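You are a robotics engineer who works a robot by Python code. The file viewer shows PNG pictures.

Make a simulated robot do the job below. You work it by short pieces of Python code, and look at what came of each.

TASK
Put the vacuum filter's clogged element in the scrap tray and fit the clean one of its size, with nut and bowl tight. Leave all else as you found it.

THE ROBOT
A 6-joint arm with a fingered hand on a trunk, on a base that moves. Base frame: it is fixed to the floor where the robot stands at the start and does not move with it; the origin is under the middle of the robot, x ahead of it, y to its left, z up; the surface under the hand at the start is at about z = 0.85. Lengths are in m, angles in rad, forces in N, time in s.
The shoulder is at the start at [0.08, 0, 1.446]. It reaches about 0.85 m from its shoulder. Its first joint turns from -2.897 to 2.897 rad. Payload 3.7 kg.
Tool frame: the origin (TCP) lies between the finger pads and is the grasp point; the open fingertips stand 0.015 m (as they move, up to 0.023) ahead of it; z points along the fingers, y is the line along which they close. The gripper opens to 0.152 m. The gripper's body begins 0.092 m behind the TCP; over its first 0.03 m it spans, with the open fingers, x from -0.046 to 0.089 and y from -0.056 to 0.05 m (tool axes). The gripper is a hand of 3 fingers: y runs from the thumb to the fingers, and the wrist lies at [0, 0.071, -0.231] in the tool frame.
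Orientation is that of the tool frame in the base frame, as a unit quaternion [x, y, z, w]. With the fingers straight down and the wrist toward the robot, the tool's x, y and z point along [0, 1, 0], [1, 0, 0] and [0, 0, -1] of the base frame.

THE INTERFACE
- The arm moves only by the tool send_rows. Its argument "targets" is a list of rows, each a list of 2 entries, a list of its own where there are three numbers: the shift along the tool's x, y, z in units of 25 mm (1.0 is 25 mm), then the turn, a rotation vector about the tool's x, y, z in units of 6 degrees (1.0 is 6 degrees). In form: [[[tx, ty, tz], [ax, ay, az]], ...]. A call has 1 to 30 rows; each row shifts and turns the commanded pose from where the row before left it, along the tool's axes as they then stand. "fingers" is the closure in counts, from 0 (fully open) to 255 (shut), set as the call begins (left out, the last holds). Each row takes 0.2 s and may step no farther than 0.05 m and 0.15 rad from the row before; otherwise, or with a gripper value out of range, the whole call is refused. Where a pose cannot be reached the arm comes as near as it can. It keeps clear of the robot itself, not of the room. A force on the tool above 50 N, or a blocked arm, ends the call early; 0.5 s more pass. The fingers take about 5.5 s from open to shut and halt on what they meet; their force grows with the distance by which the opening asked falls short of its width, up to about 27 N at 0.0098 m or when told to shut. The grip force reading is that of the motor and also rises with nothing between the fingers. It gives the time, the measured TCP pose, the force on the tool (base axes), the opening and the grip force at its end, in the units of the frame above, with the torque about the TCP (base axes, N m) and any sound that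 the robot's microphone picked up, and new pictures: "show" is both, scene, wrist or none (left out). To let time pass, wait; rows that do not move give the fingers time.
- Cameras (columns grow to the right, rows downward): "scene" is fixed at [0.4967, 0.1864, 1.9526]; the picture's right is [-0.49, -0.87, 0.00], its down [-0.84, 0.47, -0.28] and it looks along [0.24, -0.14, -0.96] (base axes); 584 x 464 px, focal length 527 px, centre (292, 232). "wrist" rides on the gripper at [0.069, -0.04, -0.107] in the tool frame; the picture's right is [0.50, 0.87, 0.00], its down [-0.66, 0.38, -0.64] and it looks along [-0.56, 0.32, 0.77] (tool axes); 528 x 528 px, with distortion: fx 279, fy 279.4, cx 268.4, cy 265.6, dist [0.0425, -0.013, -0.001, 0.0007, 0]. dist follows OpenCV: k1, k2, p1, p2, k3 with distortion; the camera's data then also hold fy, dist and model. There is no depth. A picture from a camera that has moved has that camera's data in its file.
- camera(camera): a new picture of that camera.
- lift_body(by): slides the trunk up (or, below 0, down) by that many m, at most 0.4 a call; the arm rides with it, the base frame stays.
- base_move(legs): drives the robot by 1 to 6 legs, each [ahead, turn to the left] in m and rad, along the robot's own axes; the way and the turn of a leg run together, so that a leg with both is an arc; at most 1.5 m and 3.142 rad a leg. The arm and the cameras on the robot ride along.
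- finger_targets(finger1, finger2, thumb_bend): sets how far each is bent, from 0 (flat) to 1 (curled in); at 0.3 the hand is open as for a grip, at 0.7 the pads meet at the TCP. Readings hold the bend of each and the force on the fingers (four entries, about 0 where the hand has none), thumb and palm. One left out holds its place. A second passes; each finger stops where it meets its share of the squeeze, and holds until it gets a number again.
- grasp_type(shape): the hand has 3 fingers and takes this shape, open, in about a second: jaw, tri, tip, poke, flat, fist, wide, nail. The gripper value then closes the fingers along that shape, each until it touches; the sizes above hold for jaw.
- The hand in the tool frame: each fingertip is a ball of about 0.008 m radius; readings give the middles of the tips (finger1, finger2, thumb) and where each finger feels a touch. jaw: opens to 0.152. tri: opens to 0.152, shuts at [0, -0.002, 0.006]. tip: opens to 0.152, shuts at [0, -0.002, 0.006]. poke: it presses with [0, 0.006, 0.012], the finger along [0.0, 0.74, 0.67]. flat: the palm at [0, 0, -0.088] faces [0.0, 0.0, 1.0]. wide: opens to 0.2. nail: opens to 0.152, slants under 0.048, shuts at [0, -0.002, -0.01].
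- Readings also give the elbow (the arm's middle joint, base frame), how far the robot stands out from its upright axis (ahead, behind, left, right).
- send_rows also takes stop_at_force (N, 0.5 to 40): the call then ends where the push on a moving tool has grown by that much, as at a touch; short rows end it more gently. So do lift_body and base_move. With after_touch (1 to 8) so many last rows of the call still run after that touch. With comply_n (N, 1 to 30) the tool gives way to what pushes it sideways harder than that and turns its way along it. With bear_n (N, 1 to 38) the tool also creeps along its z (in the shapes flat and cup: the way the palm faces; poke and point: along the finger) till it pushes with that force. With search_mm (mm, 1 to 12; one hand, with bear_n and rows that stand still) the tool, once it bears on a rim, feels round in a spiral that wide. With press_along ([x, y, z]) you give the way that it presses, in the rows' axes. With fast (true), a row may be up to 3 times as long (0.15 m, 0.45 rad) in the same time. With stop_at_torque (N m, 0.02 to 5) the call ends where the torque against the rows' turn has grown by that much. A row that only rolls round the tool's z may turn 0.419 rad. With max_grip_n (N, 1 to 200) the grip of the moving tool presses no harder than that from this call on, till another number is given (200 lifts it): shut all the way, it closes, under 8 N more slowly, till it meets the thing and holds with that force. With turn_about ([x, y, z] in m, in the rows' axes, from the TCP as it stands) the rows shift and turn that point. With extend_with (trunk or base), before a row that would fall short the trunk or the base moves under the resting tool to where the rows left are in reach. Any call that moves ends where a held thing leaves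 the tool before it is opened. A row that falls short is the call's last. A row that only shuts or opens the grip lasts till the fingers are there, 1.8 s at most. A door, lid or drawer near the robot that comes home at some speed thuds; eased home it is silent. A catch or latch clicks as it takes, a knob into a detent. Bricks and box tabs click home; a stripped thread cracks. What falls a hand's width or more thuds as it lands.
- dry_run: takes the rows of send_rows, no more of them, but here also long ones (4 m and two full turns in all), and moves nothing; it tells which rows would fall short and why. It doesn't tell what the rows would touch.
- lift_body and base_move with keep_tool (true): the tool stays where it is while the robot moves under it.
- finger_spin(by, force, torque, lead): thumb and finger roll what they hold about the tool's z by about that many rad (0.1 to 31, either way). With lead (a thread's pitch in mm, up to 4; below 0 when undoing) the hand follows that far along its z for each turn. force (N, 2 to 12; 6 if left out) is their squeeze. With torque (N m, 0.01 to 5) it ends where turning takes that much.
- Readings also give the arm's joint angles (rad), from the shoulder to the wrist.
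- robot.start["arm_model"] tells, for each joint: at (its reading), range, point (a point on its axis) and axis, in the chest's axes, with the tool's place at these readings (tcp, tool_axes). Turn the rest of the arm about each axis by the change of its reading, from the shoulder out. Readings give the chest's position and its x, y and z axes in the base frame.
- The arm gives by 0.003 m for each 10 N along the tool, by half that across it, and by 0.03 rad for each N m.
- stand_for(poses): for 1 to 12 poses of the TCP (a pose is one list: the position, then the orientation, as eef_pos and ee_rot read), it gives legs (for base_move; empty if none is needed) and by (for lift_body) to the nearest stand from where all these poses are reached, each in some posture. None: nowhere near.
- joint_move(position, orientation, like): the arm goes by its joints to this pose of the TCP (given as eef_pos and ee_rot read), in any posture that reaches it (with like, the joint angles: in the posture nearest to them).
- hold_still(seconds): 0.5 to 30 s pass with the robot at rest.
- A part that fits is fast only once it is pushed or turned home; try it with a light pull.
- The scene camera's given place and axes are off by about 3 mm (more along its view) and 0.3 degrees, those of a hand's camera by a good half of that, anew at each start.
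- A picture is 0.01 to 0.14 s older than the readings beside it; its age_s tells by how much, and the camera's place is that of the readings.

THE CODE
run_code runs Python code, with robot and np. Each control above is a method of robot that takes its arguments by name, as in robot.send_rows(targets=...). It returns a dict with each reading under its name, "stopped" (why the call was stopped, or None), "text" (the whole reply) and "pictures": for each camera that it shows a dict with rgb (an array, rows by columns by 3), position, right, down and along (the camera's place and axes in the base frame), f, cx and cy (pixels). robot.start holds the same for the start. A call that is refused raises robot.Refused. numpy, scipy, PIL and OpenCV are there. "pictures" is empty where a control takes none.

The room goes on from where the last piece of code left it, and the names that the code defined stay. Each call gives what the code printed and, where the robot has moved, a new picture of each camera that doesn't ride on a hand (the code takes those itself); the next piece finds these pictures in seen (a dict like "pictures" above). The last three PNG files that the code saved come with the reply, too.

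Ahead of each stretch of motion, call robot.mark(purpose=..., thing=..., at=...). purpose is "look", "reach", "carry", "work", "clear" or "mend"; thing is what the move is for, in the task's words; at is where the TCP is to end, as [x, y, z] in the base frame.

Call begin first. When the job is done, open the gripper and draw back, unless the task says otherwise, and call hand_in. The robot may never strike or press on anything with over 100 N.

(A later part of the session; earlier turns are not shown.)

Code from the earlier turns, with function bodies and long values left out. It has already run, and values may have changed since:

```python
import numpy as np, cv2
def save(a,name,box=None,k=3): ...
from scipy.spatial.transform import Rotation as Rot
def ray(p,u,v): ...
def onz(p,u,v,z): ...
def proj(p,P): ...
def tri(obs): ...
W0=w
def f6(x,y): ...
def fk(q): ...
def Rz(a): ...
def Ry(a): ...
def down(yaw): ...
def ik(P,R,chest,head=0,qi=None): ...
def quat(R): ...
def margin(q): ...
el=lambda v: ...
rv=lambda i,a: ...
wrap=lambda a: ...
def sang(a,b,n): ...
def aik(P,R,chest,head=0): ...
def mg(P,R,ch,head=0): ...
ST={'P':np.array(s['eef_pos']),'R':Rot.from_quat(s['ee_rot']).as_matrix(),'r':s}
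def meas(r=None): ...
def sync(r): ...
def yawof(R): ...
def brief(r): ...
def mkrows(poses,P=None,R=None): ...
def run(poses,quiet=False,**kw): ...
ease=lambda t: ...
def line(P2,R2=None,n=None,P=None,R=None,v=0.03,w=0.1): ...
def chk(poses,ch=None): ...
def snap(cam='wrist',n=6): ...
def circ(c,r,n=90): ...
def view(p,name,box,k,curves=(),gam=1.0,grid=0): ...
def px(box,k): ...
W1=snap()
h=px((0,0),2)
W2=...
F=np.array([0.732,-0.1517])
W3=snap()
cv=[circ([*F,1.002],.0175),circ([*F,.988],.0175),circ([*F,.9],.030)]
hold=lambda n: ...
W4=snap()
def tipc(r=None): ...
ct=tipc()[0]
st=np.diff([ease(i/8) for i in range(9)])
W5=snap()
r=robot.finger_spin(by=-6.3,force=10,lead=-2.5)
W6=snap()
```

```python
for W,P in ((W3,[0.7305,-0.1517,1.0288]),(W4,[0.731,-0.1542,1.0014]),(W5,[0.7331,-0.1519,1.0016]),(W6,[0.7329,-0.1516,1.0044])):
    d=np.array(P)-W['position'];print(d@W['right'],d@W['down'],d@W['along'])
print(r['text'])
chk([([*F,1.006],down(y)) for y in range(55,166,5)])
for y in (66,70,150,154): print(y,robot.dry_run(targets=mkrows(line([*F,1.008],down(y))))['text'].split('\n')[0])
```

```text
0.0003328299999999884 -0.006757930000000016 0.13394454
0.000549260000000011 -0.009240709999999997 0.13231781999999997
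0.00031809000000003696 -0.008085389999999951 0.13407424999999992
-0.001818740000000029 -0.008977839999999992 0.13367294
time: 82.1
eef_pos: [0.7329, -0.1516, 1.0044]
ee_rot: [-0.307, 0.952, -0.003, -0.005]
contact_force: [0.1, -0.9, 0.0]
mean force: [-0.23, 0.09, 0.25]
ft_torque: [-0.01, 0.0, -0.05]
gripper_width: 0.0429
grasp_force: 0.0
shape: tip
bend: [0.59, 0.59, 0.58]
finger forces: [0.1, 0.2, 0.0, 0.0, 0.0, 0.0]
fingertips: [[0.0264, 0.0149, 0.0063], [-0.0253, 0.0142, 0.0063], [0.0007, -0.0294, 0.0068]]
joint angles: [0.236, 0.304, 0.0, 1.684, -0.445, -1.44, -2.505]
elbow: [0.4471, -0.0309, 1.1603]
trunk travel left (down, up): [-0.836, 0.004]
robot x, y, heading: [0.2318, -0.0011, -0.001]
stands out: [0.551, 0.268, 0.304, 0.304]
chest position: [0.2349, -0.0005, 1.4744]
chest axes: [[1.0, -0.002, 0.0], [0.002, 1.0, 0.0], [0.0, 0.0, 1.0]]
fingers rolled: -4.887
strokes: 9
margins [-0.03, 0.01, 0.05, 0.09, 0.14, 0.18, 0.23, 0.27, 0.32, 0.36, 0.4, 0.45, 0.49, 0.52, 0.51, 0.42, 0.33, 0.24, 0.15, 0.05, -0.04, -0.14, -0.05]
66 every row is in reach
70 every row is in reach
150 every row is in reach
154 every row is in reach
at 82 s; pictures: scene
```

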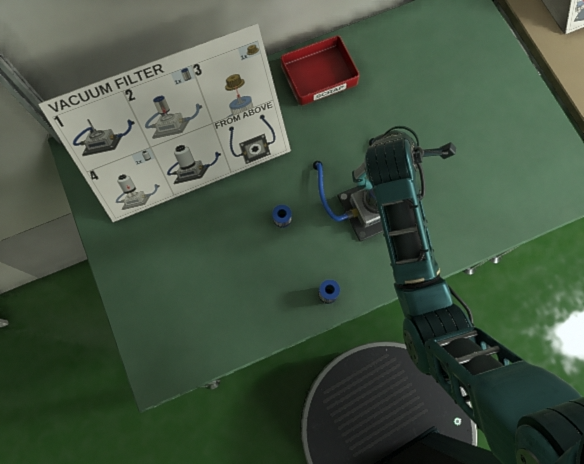

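```python
Rc_t=np.array([[0.5,0.8660,0],[-0.6634,0.3830,-0.6428],[-0.5567,0.3214,0.7660]]).T;pc_t=np.array([0.0693,-0.04,-0.107])
def tcpcam(W):
    R=Rot.from_matrix(np.array([W['right'],W['down'],W['along']]).T@Rc_t.T).as_matrix();return np.array(W['position'])-R@pc_t,R
for W in (W0,W1,W2,W3,W4,W5,W6):
    P,R=tcpcam(W);print(P,round(yawof(R),2),R[:,2])
print(onz(W3,*px((200,110),6)(411,680),1.002),onz(W4,*h(545,500),1.002),onz(W5,*h(545,500),1.002),onz(W2,*px((205,100),8)(502,795),1.002))
```

```text
[ 0.5346 -0.0602  0.9229] 0.11 [-0.0007  0.0002 -1.    ]
[ 0.4906 -0.1554  1.0712] 114.99 [-0.0002 -0.0017 -1.    ]
[ 0.7264 -0.1573  1.0687] 114.91 [-0.0017 -0.0017 -1.    ]
[ 0.7298 -0.1524  1.0287] 84.89 [ 0.003   0.0005 -1.    ]
[ 0.7331 -0.1538  1.0017] 84.93 [ 0.0021  0.0012 -1.    ]
[ 0.7334 -0.1519  1.0025] 145.18 [-0.0001  0.0024 -1.    ]
[ 0.7317 -0.15    1.0056] 125.79 [-0.0099 -0.0069 -0.9999]
[ 0.7312 -0.1519  1.002 ] [ 0.732  -0.1523  1.002 ] [ 0.7316 -0.1515  1.002 ] [ 0.731  -0.1521  1.002 ]
at 82 s; pictures: none, as the robot has not moved
```

```python
F=np.array([0.7313,-0.1519])
def csync():
    W=robot.camera(camera='wrist')['pictures']['wrist'];P,R=tcpcam(W);ST['P']=0.7*P+0.3*meas()[0];ST['R']=R;return W
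def arc(y1,z1,xy=None,n=7):
    xy=ST['P'][:2] if xy is None else xy
    return line([xy[0],xy[1],z1],down(y1),n=n)
def short(r): 
    print('t',r['time'],'P',r['eef_pos'],'yaw %.1f'%yawof(meas(r)[1]),'F',r.get('mean force',r['contact_force']),'T',r['ft_torque'],'w',r['gripper_width'],'ff',np.array(r['finger forces'])[[0,1,4]],'c',tipc(r)[0],r['stopped'],[l for l in r['text'].split('\n') if 'sound' in l or 'hear' in l])
csync();zb=1.0055
r=run(arc(68,zb,F,n=11),quiet=True,fingers=180);short(r)
r=run(hold(1),quiet=True,fingers=255,max_grip_n=16);short(r)
ps=arc(148,zb+0.0007+0.002,F,n=15);r=run(ps+[ps[-1]]*2,quiet=True);short(r)
W6=snap();view(W6,'w.png',(0,0,528,528),2,cv)
```

```text
t 84.8 P [0.7317, -0.1521, 1.0042] yaw 68.1 F [-1.1, 0.1, -0.6] T [0.01, 0.02, 0.02] w 0.0461 ff [0. 0. 0.] c [-0.0001  0.0003  0.006 ] None []
t 86.0 P [0.7315, -0.1516, 1.0042] yaw 68.2 F [0.24, 0.16, -0.1] T [0.02, -0.03, 0.04] w 0.0309 ff [12.5 13.3 11.9] c [0.0007 0.0002 0.0057] None []
t 89.5 P [0.7325, -0.1518, 1.0057] yaw 148.1 F [2.93, 2.43, -2.47] T [0.02, -0.04, -0.09] w 0.0303 ff [13.1 14.6 13. ] c [0.0009 0.0003 0.0057] None []
at 90 s; pictures: scene, w.png
```

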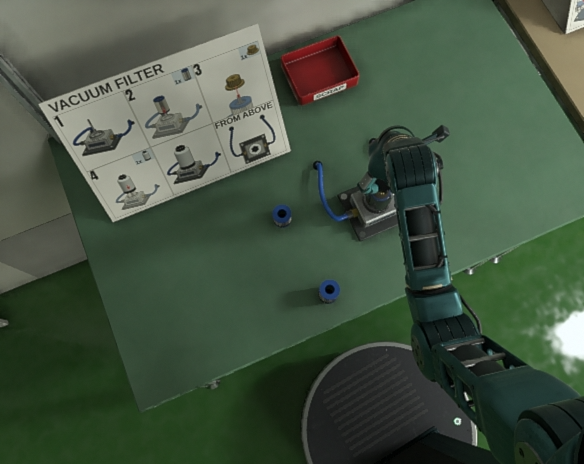

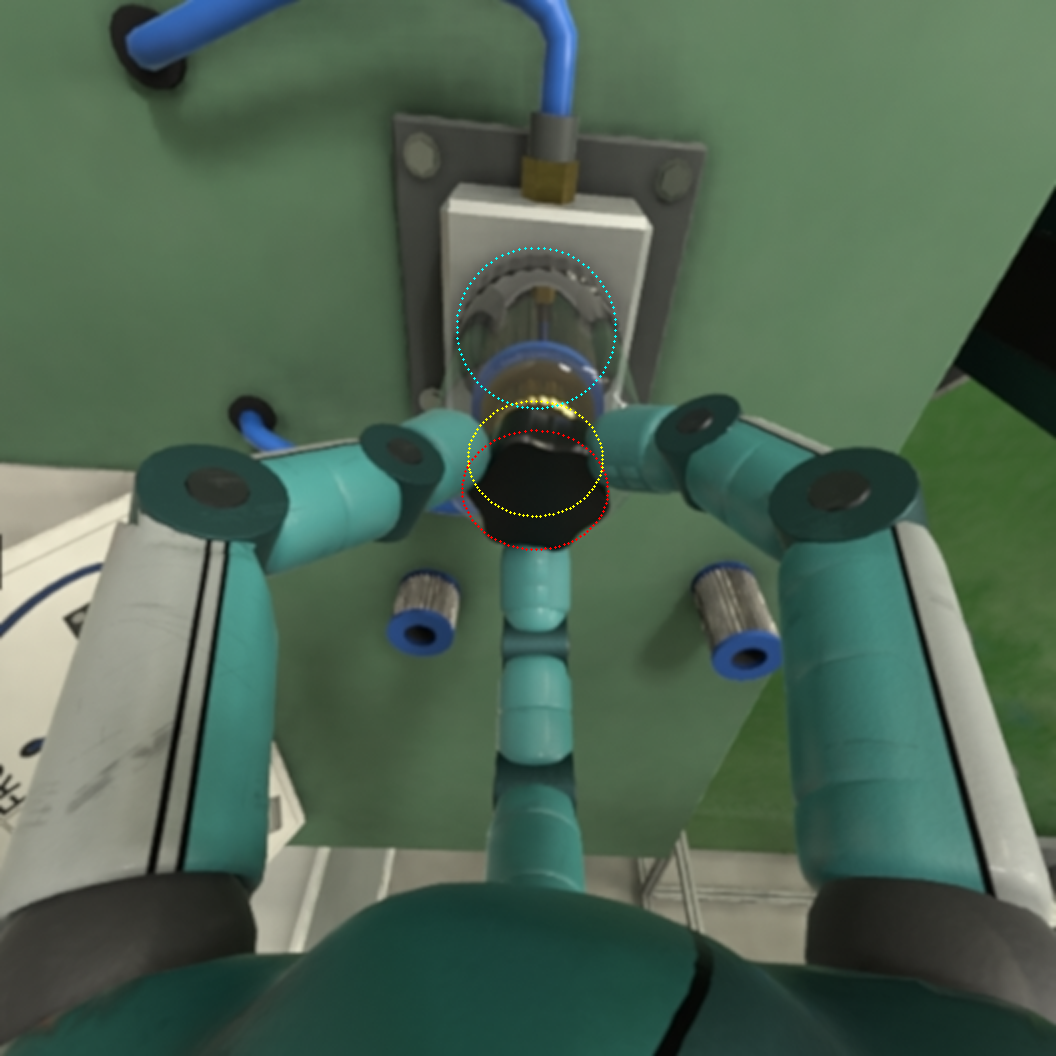

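```python
tot=60+280+80
for i in range(5):
    zb+=0.0007
    r=run(hold(1)+arc(68,zb,F,n=15),quiet=True,fingers=180)
    r=run(hold(1),quiet=True,fingers=255);short(r)
    ps=arc(148,zb+0.0007+0.0028,F,n=15);r=run(ps+[ps[-1]]*2,quiet=True);short(r);tot+=80
    if r['stopped'] or r['mean force'][2]>-2.2: break
print(tot)
W6=snap();view(W6,'w.png',(0,0,528,528),2,cv);view(snap('scene'),'c.png',(330,165,420,245),10,gam=.7)
```

```text
t 95.8 P [0.7308, -0.1527, 1.005] yaw 68.2 F [0.07, 0.25, 0.15] T [0.0, 0.01, -0.05] w 0.0306 ff [12.7 12.2 12.4] c [0.0007 0.0009 0.0056] None []
t 99.4 P [0.7325, -0.1505, 1.0069] yaw 148.3 F [1.0, 2.66, -2.52] T [0.03, 0.01, -0.07] w 0.0305 ff [13.7 14.2 12.7] c [0.0009 0.0005 0.0055] None []
t 105.0 P [0.7314, -0.1533, 1.0035] yaw 68.0 F [-0.03, 0.07, 0.13] T [0.02, 0.02, 0.03] w 0.0306 ff [15.  13.6 11.8] c [0.0005 0.0017 0.0058] None []
t 108.9 P [0.733, -0.1518, 1.0058] yaw 148.3 F [2.3, 1.33, -2.11] T [0.07, 0.02, -0.04] w 0.0303 ff [14.1 15.2 12.5] c [0.0005 0.0017 0.0058] None []
580
at 109 s; pictures: scene, w.png, c.png
```

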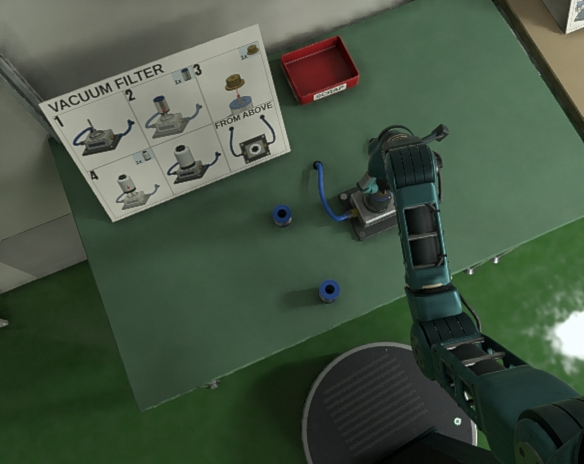

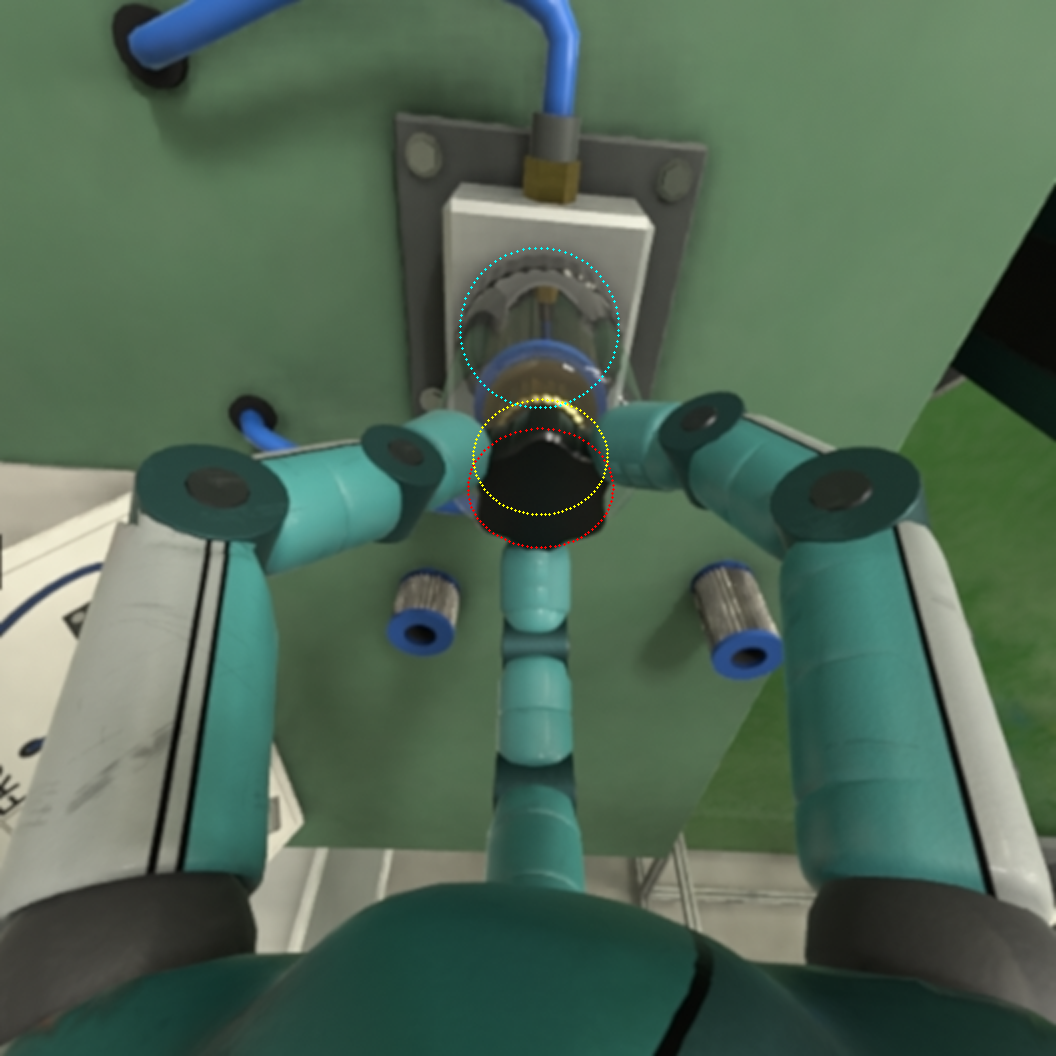

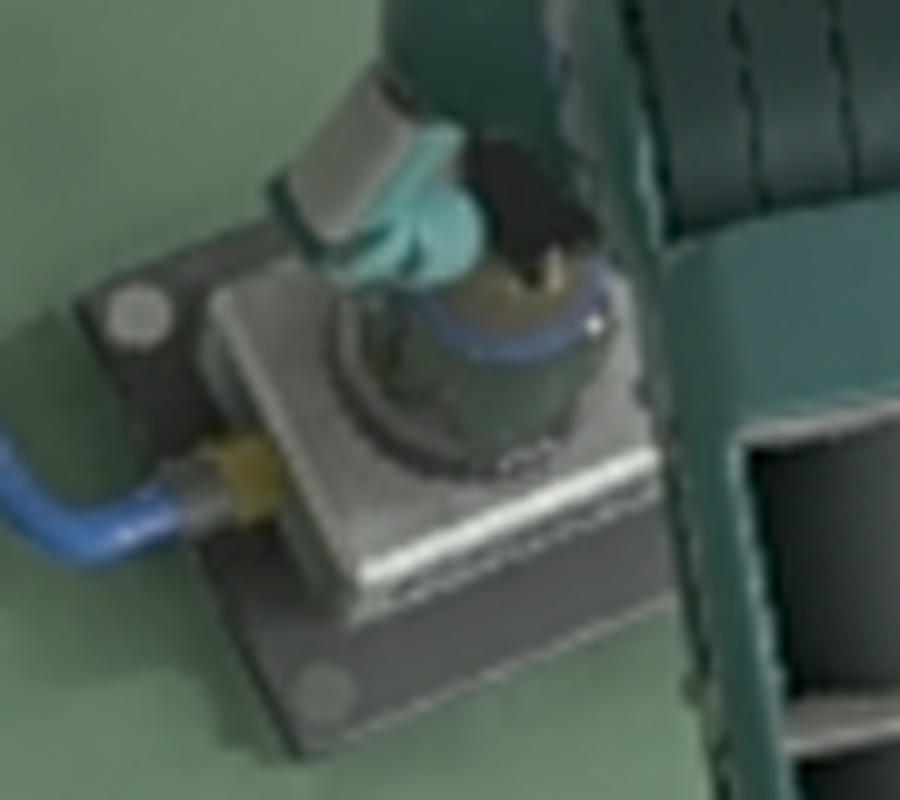

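```python
csync();print(ST['P'])
ps=line(ST['P']+[0.0003,0.0002,0.010],n=6);r=run(ps+[ps[-1]]*2,quiet=True,stop_at_force=4);short(r)
W=csync();print(ST['P'])
W7=snap();view(W7,'w.png',(0,0,528,528),2,cv)
```

```text
[ 0.7328 -0.1515  1.005 ]
t 110.1 P [0.7329, -0.152, 1.0056] yaw 148.3 F [1.7, 2.4, 0.2] T [0.02, 0.01, 0.01] w 0.0304 ff [15.6 15.5 12.4] c [0.0005 0.0017 0.0058] stopped in row 4: the force on the tool changed by as much as was asked; the commanded pose now lies on the row's line, as far along as the tool got []
[ 0.7328 -0.1517  1.0048]
at 110 s; pictures: scene, w.png
```

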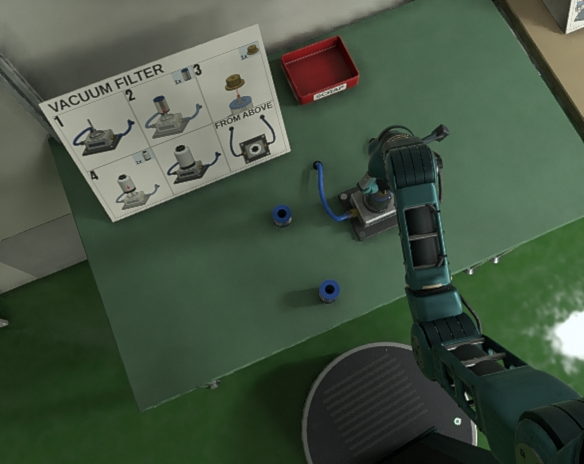

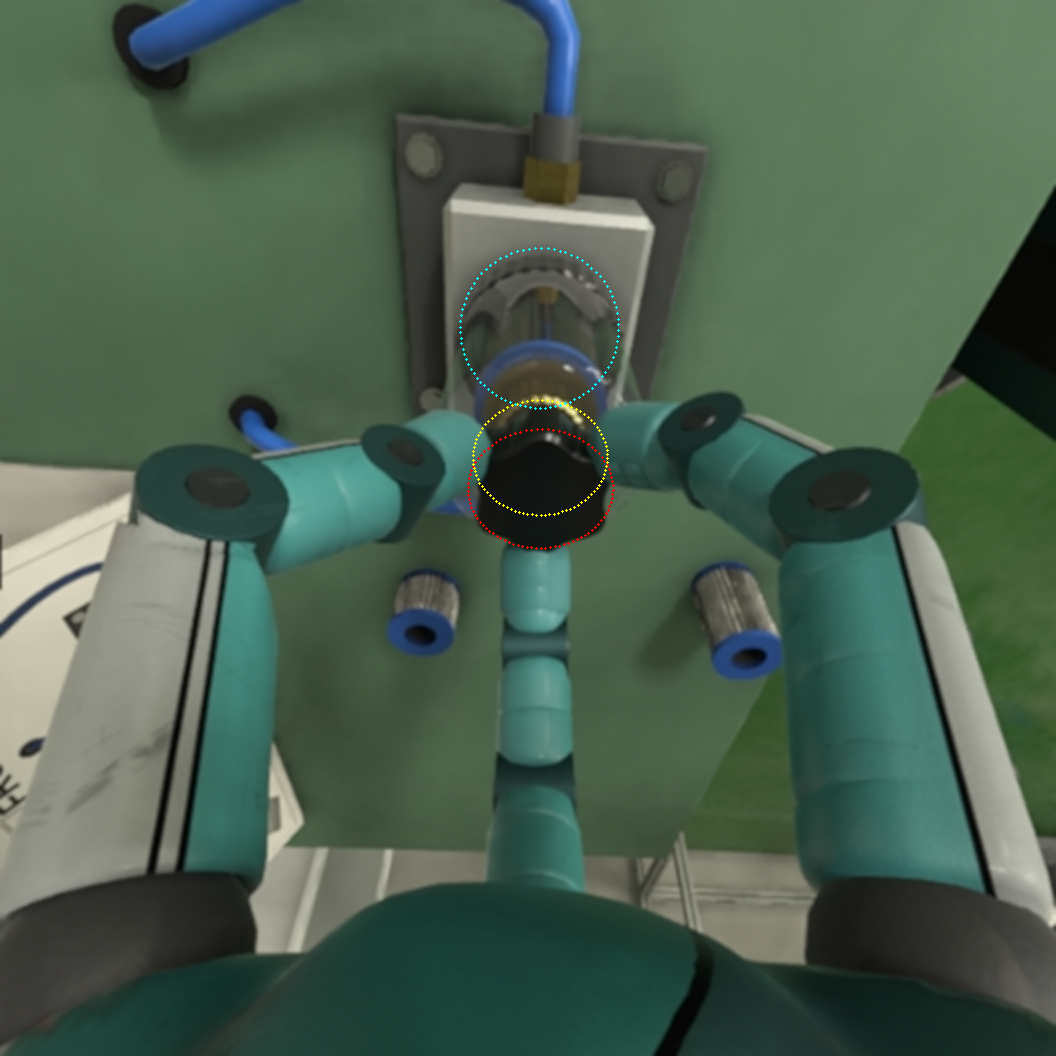

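```python
zb=1.005
for i in range(5):
    zb+=0.00045;csync()
    r=run(hold(1)+arc(68,zb,F,n=15),quiet=True,fingers=180)
    r=run(hold(1),quiet=True,fingers=255);short(r)
    ps=arc(148,zb+0.004,F+[0.0003,0.0004],n=15);r=run(ps+[ps[-1]]*2,quiet=True);short(r);tot+=80
    if r['stopped'] or r['mean force'][2]>-1.6: break
print(tot)
W6=snap();view(W6,'w.png',(0,0,528,528),2,cv);view(snap('scene'),'c.png',(330,165,420,245),10,gam=.7)
```

```text
t 115.9 P [0.7305, -0.1511, 1.0076] yaw 68.0 F [0.0, 0.18, 0.11] T [0.0, -0.04, 0.05] w 0.0286 ff [13.5 13.8 12.3] c [0.0008 0.0016 0.0062] None []
t 119.8 P [0.732, -0.1504, 1.0087] yaw 147.8 F [3.25, 0.32, -3.52] T [0.02, -0.02, 0.01] w 0.0289 ff [13.9 14.6 13.8] c [-0.      0.001   0.0055] None []
t 126.5 P [0.7305, -0.1537, 1.0088] yaw 68.1 F [-0.12, 0.1, 0.12] T [0.04, -0.03, -0.02] w 0.0312 ff [10.1 10.1  8.2] c [-0.001   0.0032  0.0053] None []
t 130.0 P [0.7324, -0.1538, 1.0102] yaw 147.9 F [5.09, -3.06, -3.4] T [-0.01, -0.03, -0.05] w 0.0297 ff [13.4 13.9 12.4] c [-0.0005  0.003   0.0056] None []
t 136.3 P [0.7277, -0.1522, 1.0081] yaw 68.1 F [-0.01, 0.22, 0.06] T [-0.03, -0.02, 0.04] w 0.0296 ff [ 9.6 11.7 10.8] c [-0.0023  0.0018  0.0057] None []
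t 140.2 P [0.7312, -0.1544, 1.0095] yaw 148.2 F [4.24, -3.89, -6.4] T [-0.02, -0.06, 0.0] w 0.0287 ff [11.9 13.6 15.5] c [-0.0037  0.0007  0.0058] None []
t 147.7 P [0.7281, -0.149, 1.0088] yaw 67.9 F [0.09, 0.06, -0.02] T [-0.01, -0.01, 0.02] w 0.0305 ff [ 9.2 10.2  9. ] c [-0.0049 -0.0018  0.0062] None []
t 151.6 P [0.7286, -0.1524, 1.0103] yaw 148.1 F [0.4, -6.45, -6.98] T [-0.04, -0.02, -0.05] w 0.0305 ff [13.8 13.5 14.2] c [-0.0034 -0.0017  0.006 ] None []
t 158.8 P [0.7318, -0.1484, 1.0097] yaw 67.7 F [-0.29, -0.06, 0.18] T [-0.04, 0.0, 0.01] w 0.0325 ff [8.3 8.5 9.6] c [-0.002  -0.0024  0.0054] None []
t 162.7 P [0.7278, -0.1498, 1.0111] yaw 147.8 F [-3.55, -3.67, -5.05] T [-0.01, 0.03, -0.08] w 0.0319 ff [12.8 12.3 14.7] c [-0.0019 -0.0026  0.0063] None []
980
at 163 s; pictures: scene, w.png, c.png
```

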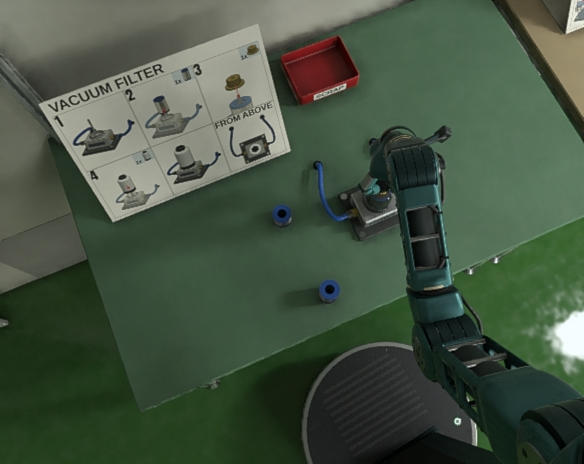

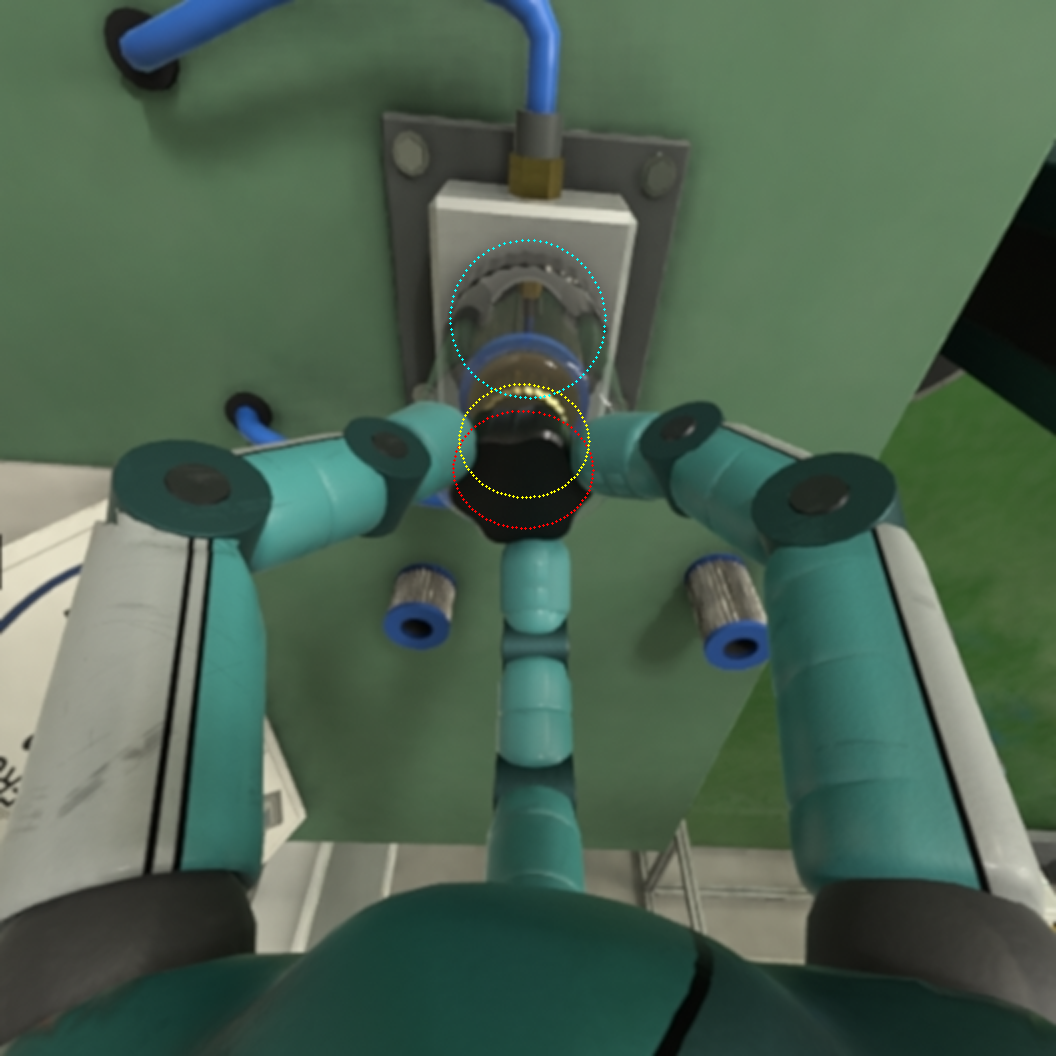

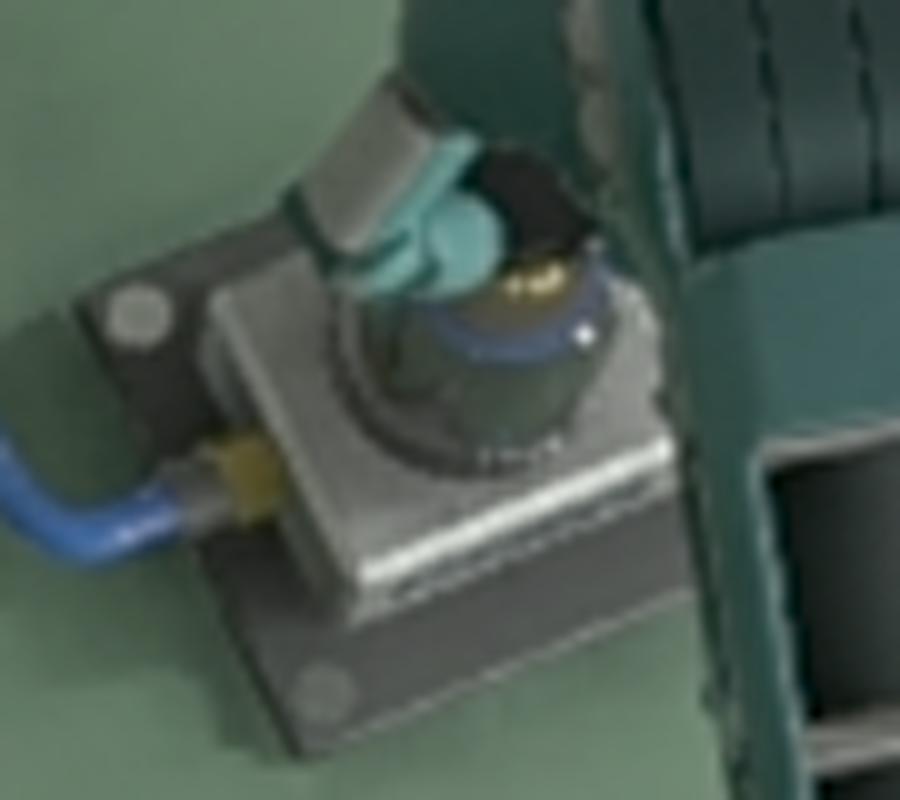

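```python
def turn_ps(y0,y1,dz,ct,n=15):
    P0=ST['P'].copy();c2=np.array([ct[0],ct[1],0]);C=P0+down(y0)@c2;out=[]
    for i in range(1,n+1):
        e=ease(i/n);R=down(y0+(y1-y0)*e);out.append((C-R@c2+[0,0,dz*e],R))
    return out
def recentre(r,yaw):
    ct=tipc(r)[0];ST['P']=ST['P'].copy();ST['P'][:2]=F-(down(yaw)@[ct[0],ct[1],0])[:2];return ct
ST['P']=ST['P']+[-0.001,0.003,0.002];zb=1.009
for i in range(4):
    zb+=0.0006
    r=run(hold(1)+arc(68,zb,F,n=15),quiet=True,fingers=180)
    r=run(hold(1),quiet=True,fingers=255);short(r);ct=recentre(r,68)
    ps=turn_ps(68,148,0.004,ct);r=run(ps+[ps[-1]]*2,quiet=True);short(r);tot+=80
    if r['stopped'] or r['mean force'][2]>-1.6: break
print(tot)
W6=snap();view(W6,'w.png',(0,0,528,528),2,cv);view(snap('scene'),'c.png',(330,165,420,245),10,gam=.7)
```

```text
t 169.3 P [0.7318, -0.1513, 1.0107] yaw 68.1 F [-0.03, -0.2, 0.06] T [-0.03, 0.0, 0.06] w 0.032 ff [12.4 12.  12.8] c [-0.0007  0.0007  0.0051] None []
t 172.8 P [0.7327, -0.152, 1.0109] yaw 147.9 F [-2.35, 1.87, -6.64] T [-0.01, 0.0, -0.03] w 0.0316 ff [12.  12.1 11.7] c [-0.0005  0.0008  0.0056] None []
t 179.3 P [0.7323, -0.1515, 1.0107] yaw 67.7 F [-0.35, 0.04, 0.05] T [0.01, -0.03, -0.01] w 0.0316 ff [9.5 9.4 9.4] c [0.0006 0.0005 0.0052] None []
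t 182.8 P [0.7311, -0.15, 1.0156] yaw 147.6 F [-0.34, -0.52, -0.8] T [-0.02, 0.0, 0.01] w 0.0305 ff [10.1 10.   9.2] c [0.0005 0.0008 0.0055] None []
1140
at 183 s; pictures: scene, w.png, c.png
```

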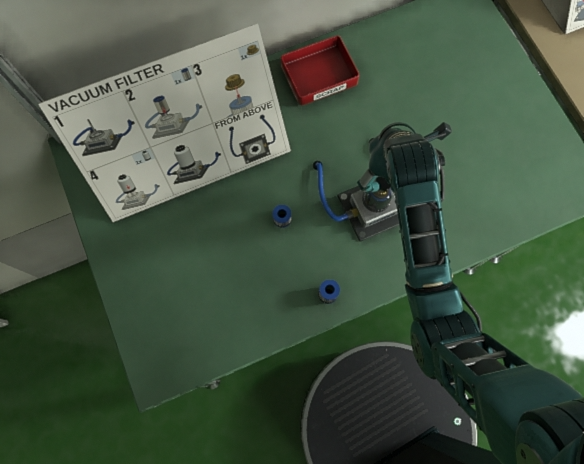

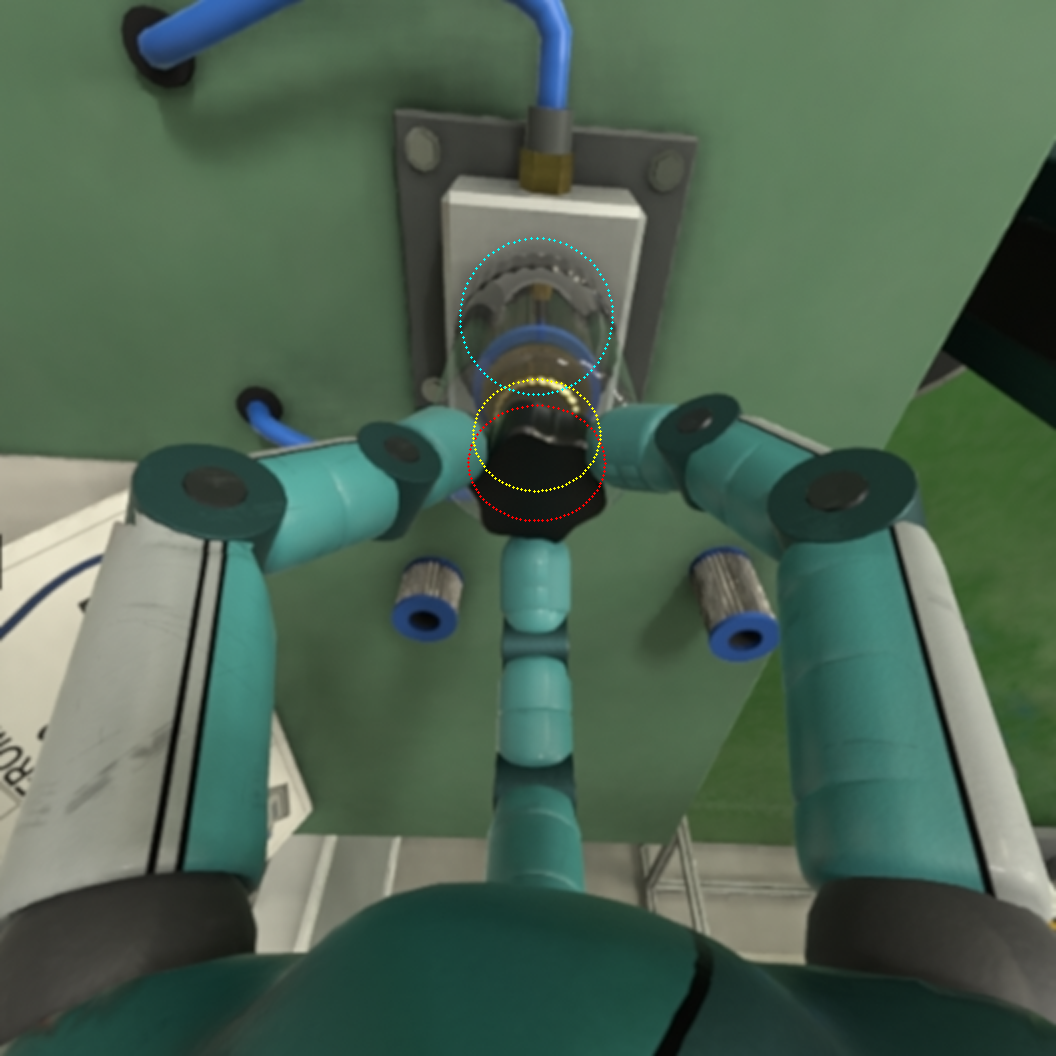

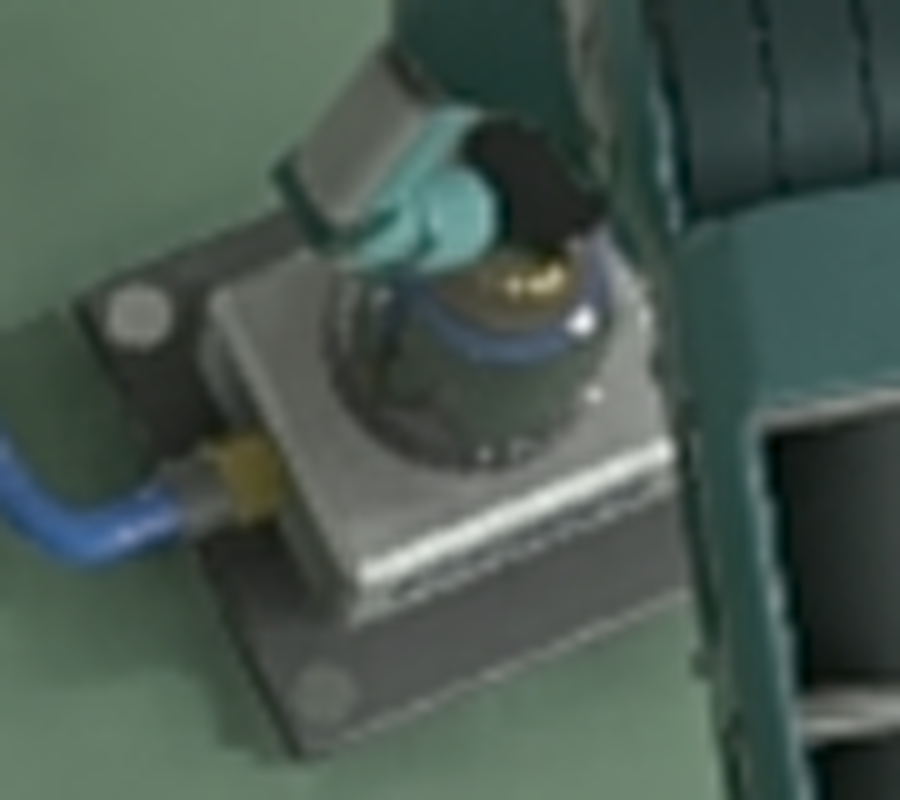

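```python
from scipy.ndimage import gaussian_filter1d
def path(wps,v=0.025,blend=0.02,n=None):
    Ps=[ST['P']]+[np.array(w[0],float) for w in wps];Rs=[ST['R']]+[w[1] for w in wps]
    seg=[max(np.linalg.norm(Ps[i+1]-Ps[i]),0.22*np.linalg.norm(Rot.from_matrix(Rs[i].T@Rs[i+1]).as_rotvec()),1e-4) for i in range(len(wps))]
    sc=np.r_[0,np.cumsum(seg)];ss=np.linspace(0,sc[-1],600)
    X=np.array([np.r_[P,Rot.from_matrix(R@Rs[0].T).as_rotvec()] for P,R in zip(Ps,Rs)])
    Y=np.stack([np.interp(ss,sc,X[:,k]) for k in range(6)],1)
    Yp=np.r_[2*Y[0]-Y[:0:-1],Y,2*Y[-1]-Y[-2::-1]]
    Y=gaussian_filter1d(Yp,blend/2/(ss[1]),axis=0)[599:1199]
    n=n or min(30,max(3,int(np.ceil(1.5*sc[-1]/v))));out=[]
    for i in range(1,n+1):
        y=np.array([np.interp(ease(i/n)*sc[-1],ss,Y[:,k]) for k in range(6)]);out.append((y[:3],Rot.from_rotvec(y[3:]).as_matrix()@Rs[0]))
    return out
BW=np.array([0.64,-0.33]);Wbowl=W6
robot.mark(purpose='carry',thing='filter bowl',at=[*BW,0.957])
ps=path([([*F,1.112],down(132)),([0.69,-0.235,1.105],down(122)),([*BW,1.03],down(110)),([*BW,0.975],down(110))],v=0.02);chk(ps)
print(robot.dry_run(targets=mkrows(ps))['text'])
r=run(ps);W7=snap();view(W7,'w.png',(0,0,528,528),2);S2=snap('scene');view(S2,'c.png',(330,165,420,245),10,gam=.7)
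```

```text
margins [0.09, 0.1, 0.12, 0.13, 0.16, 0.18, 0.2, 0.23, 0.25, 0.26, 0.25, 0.25, 0.25, 0.24, 0.24, 0.25, 0.26, 0.27, 0.28, 0.29, 0.3, 0.31, 0.32, 0.33, 0.35, 0.36, 0.36, 0.37, 0.37]
every row is in reach
fingertips at the last pose, as now bent (base frame): [[0.618, -0.325, 0.968], [0.654, -0.312, 0.97], [0.648, -0.349, 0.969]]
t 184.1 P [ 0.7323 -0.1501  1.0386] yaw 144.4 zax [ 0.001  0.003 -1.   ] F [-0.2, -0.7, 0.7] T [-0.03, -0.04, -0.02] w 0.0126 gf 0.0 ff [0.0, 0.0, 0.1, 0.0, 0.0, 0.0] stop stopped in row 5: the held thing left the tool; the commanded pose is now the measured one
   > joints allow a turn about the tool's z of: [1.222, 0.0]
   > stopped in row 5: the held thing left the tool; the commanded pose is now the measured one
at 184 s; pictures: scene, w.png, c.png
```

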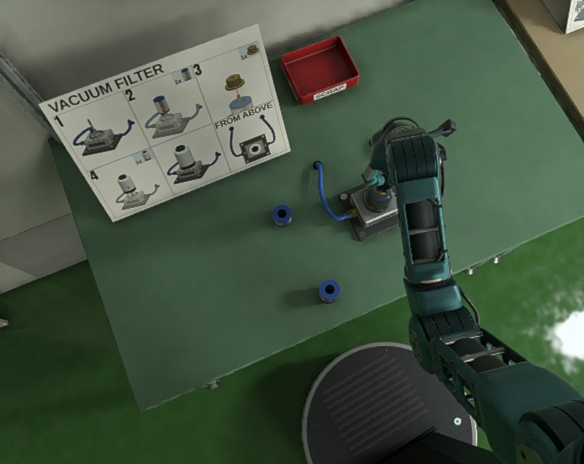

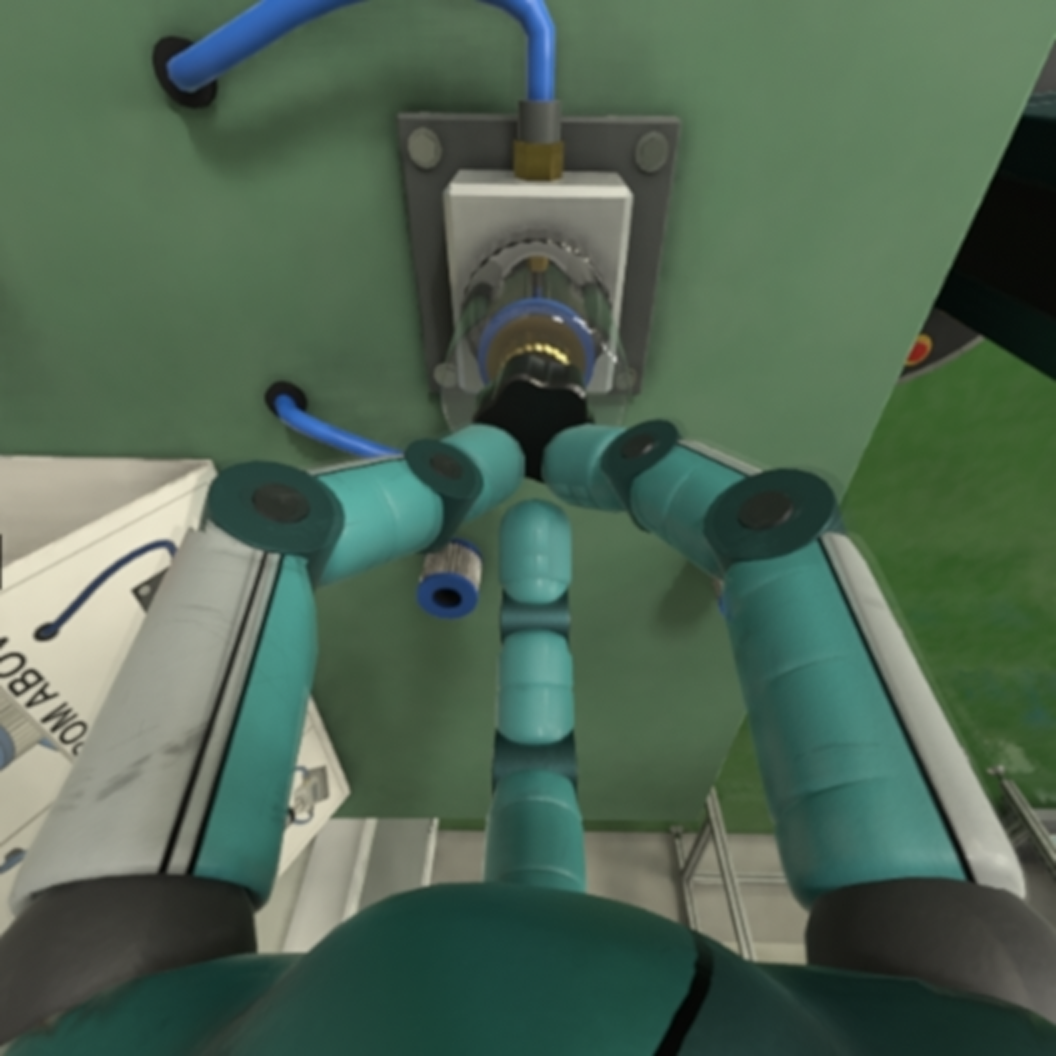

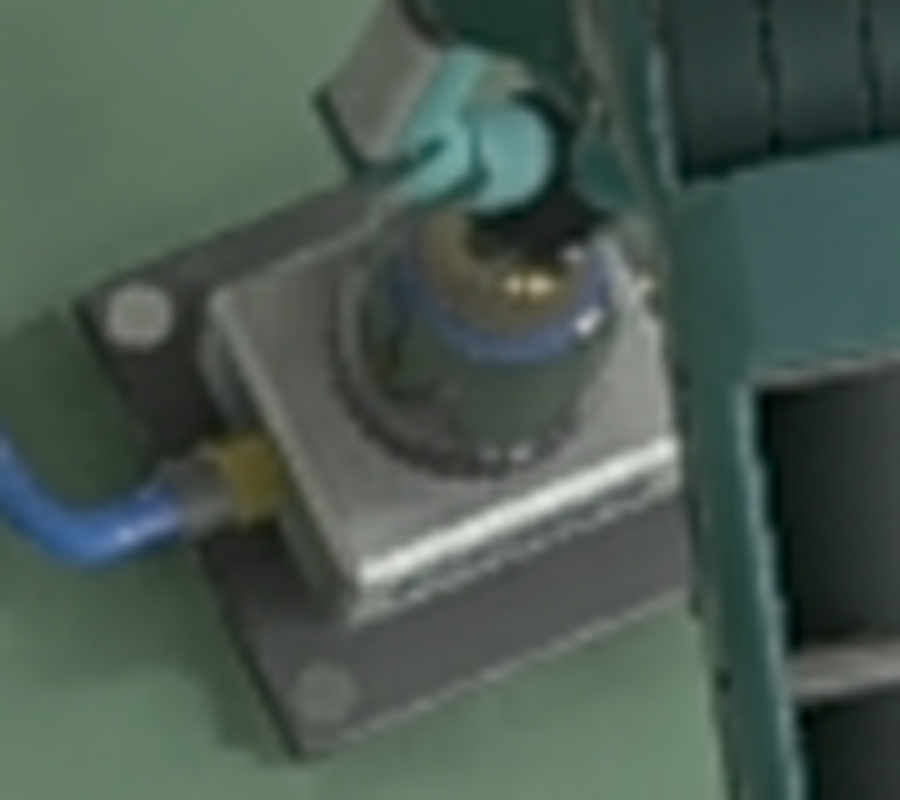

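```python
cv=[circ([*F,z],.0175) for z in (1.002,1.006,1.010)]
view(W7,'a.png',(210,150,330,290),7,cv,gam=.6);view(Wbowl,'b.png',(210,150,330,290),7,cv,gam=.6);view(W5,'c.png',(210,150,330,290),7,cv,gam=.6)
print(tcpcam(Wbowl)[0],tcpcam(W7)[0])
```

```text
[ 0.7318 -0.1515  1.0158] [ 0.7312 -0.1495  1.0383]
at 184 s; pictures: a.png, b.png, c.png
```

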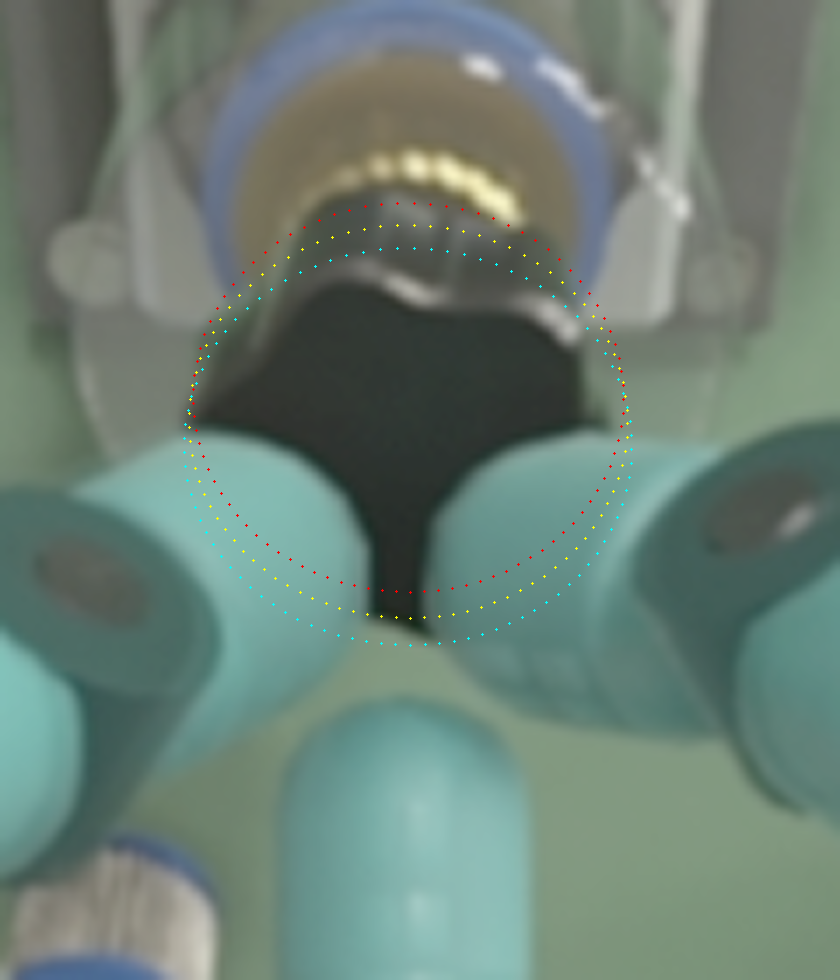

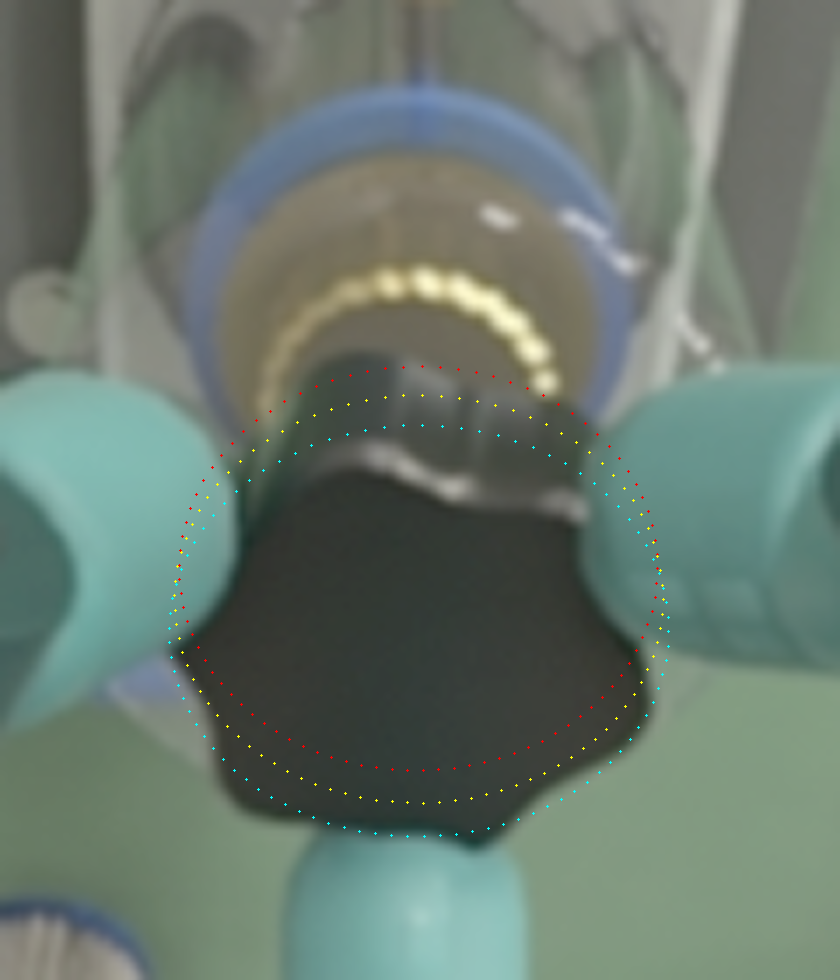

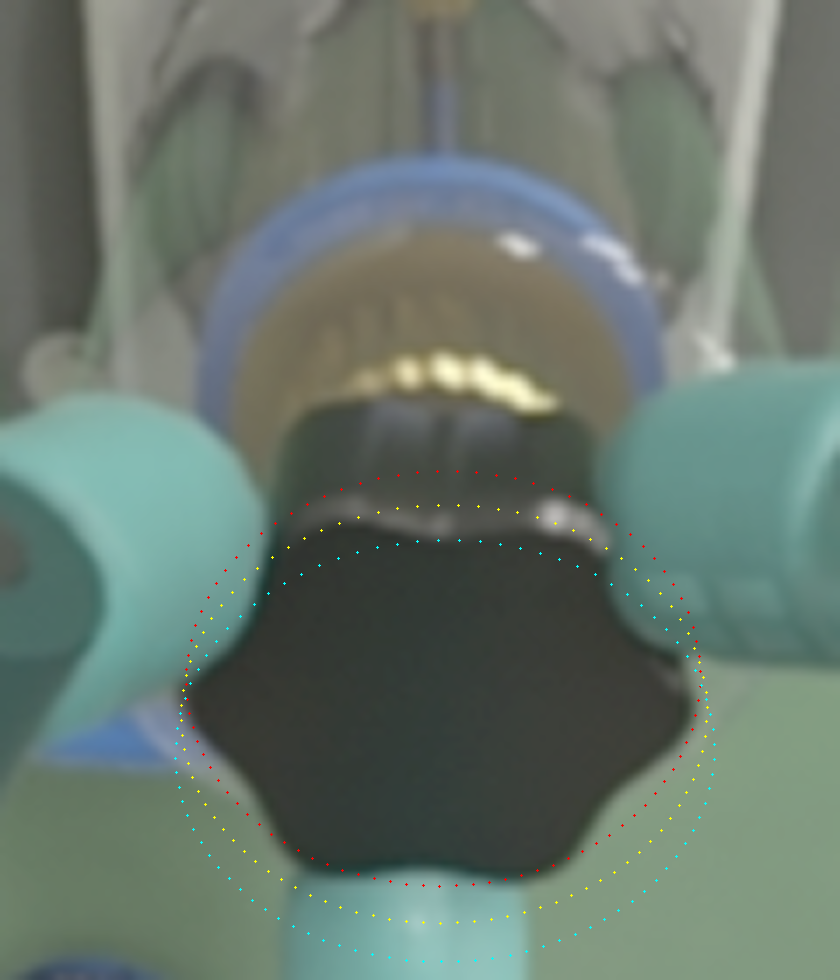

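```python
robot.mark(purpose='mend',thing='filter bowl (grip deeper)',at=[*F,1.0095])
csync()
ps=hold(1)+path([([*F,1.028],down(95)),([*F,1.0095],down(71.5))],n=15,blend=0.01)
r=run(ps,quiet=True,fingers=174);short(r)
r=run(hold(2),quiet=True,fingers=255,max_grip_n=25);short(r);ct=recentre(r,71.5)
Wa=snap(n=3);print(tcpcam(Wa)[0])
robot.mark(purpose='work',thing='filter bowl (unscrew)',at=[*F,1.014])
ps=turn_ps(71.5,140,0.0045,ct,n=14);r=run(ps+[ps[-1]]*2,quiet=True);short(r);tot+=68
Wb=snap();print(tcpcam(Wb)[0]);cv=[circ([*F,z],.0175) for z in (1.006,1.010,1.014)]
view(Wa,'a.png',(210,150,330,290),7,cv,gam=.6);view(Wb,'b.png',(210,150,330,290),7,cv,gam=.6)
```

```text
t 188.4 P [0.7303, -0.1528, 1.0073] yaw 71.4 F [-0.3, 0.2, -0.3] T [0.0, -0.02, 0.05] w 0.0484 ff [0.  0.  0.1] c [-0.     -0.0001  0.0056] None []
t 189.8 P [0.7314, -0.1537, 1.0069] yaw 71.5 F [0.18, -0.38, 0.52] T [0.0, 0.01, 0.04] w 0.0326 ff [12.4 14.4 13.4] c [0.0006 0.0015 0.005 ] None []
[ 0.7322 -0.1534  1.0082]
t 193.3 P [0.7327, -0.1515, 1.0123] yaw 139.8 F [-0.21, -0.2, -0.96] T [0.01, -0.02, -0.03] w 0.0325 ff [21.4 20.5 19.7] c [0.0008 0.002  0.0049] None []
[ 0.7334 -0.1513  1.013 ]
at 193 s; pictures: scene, a.png, b.png
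```

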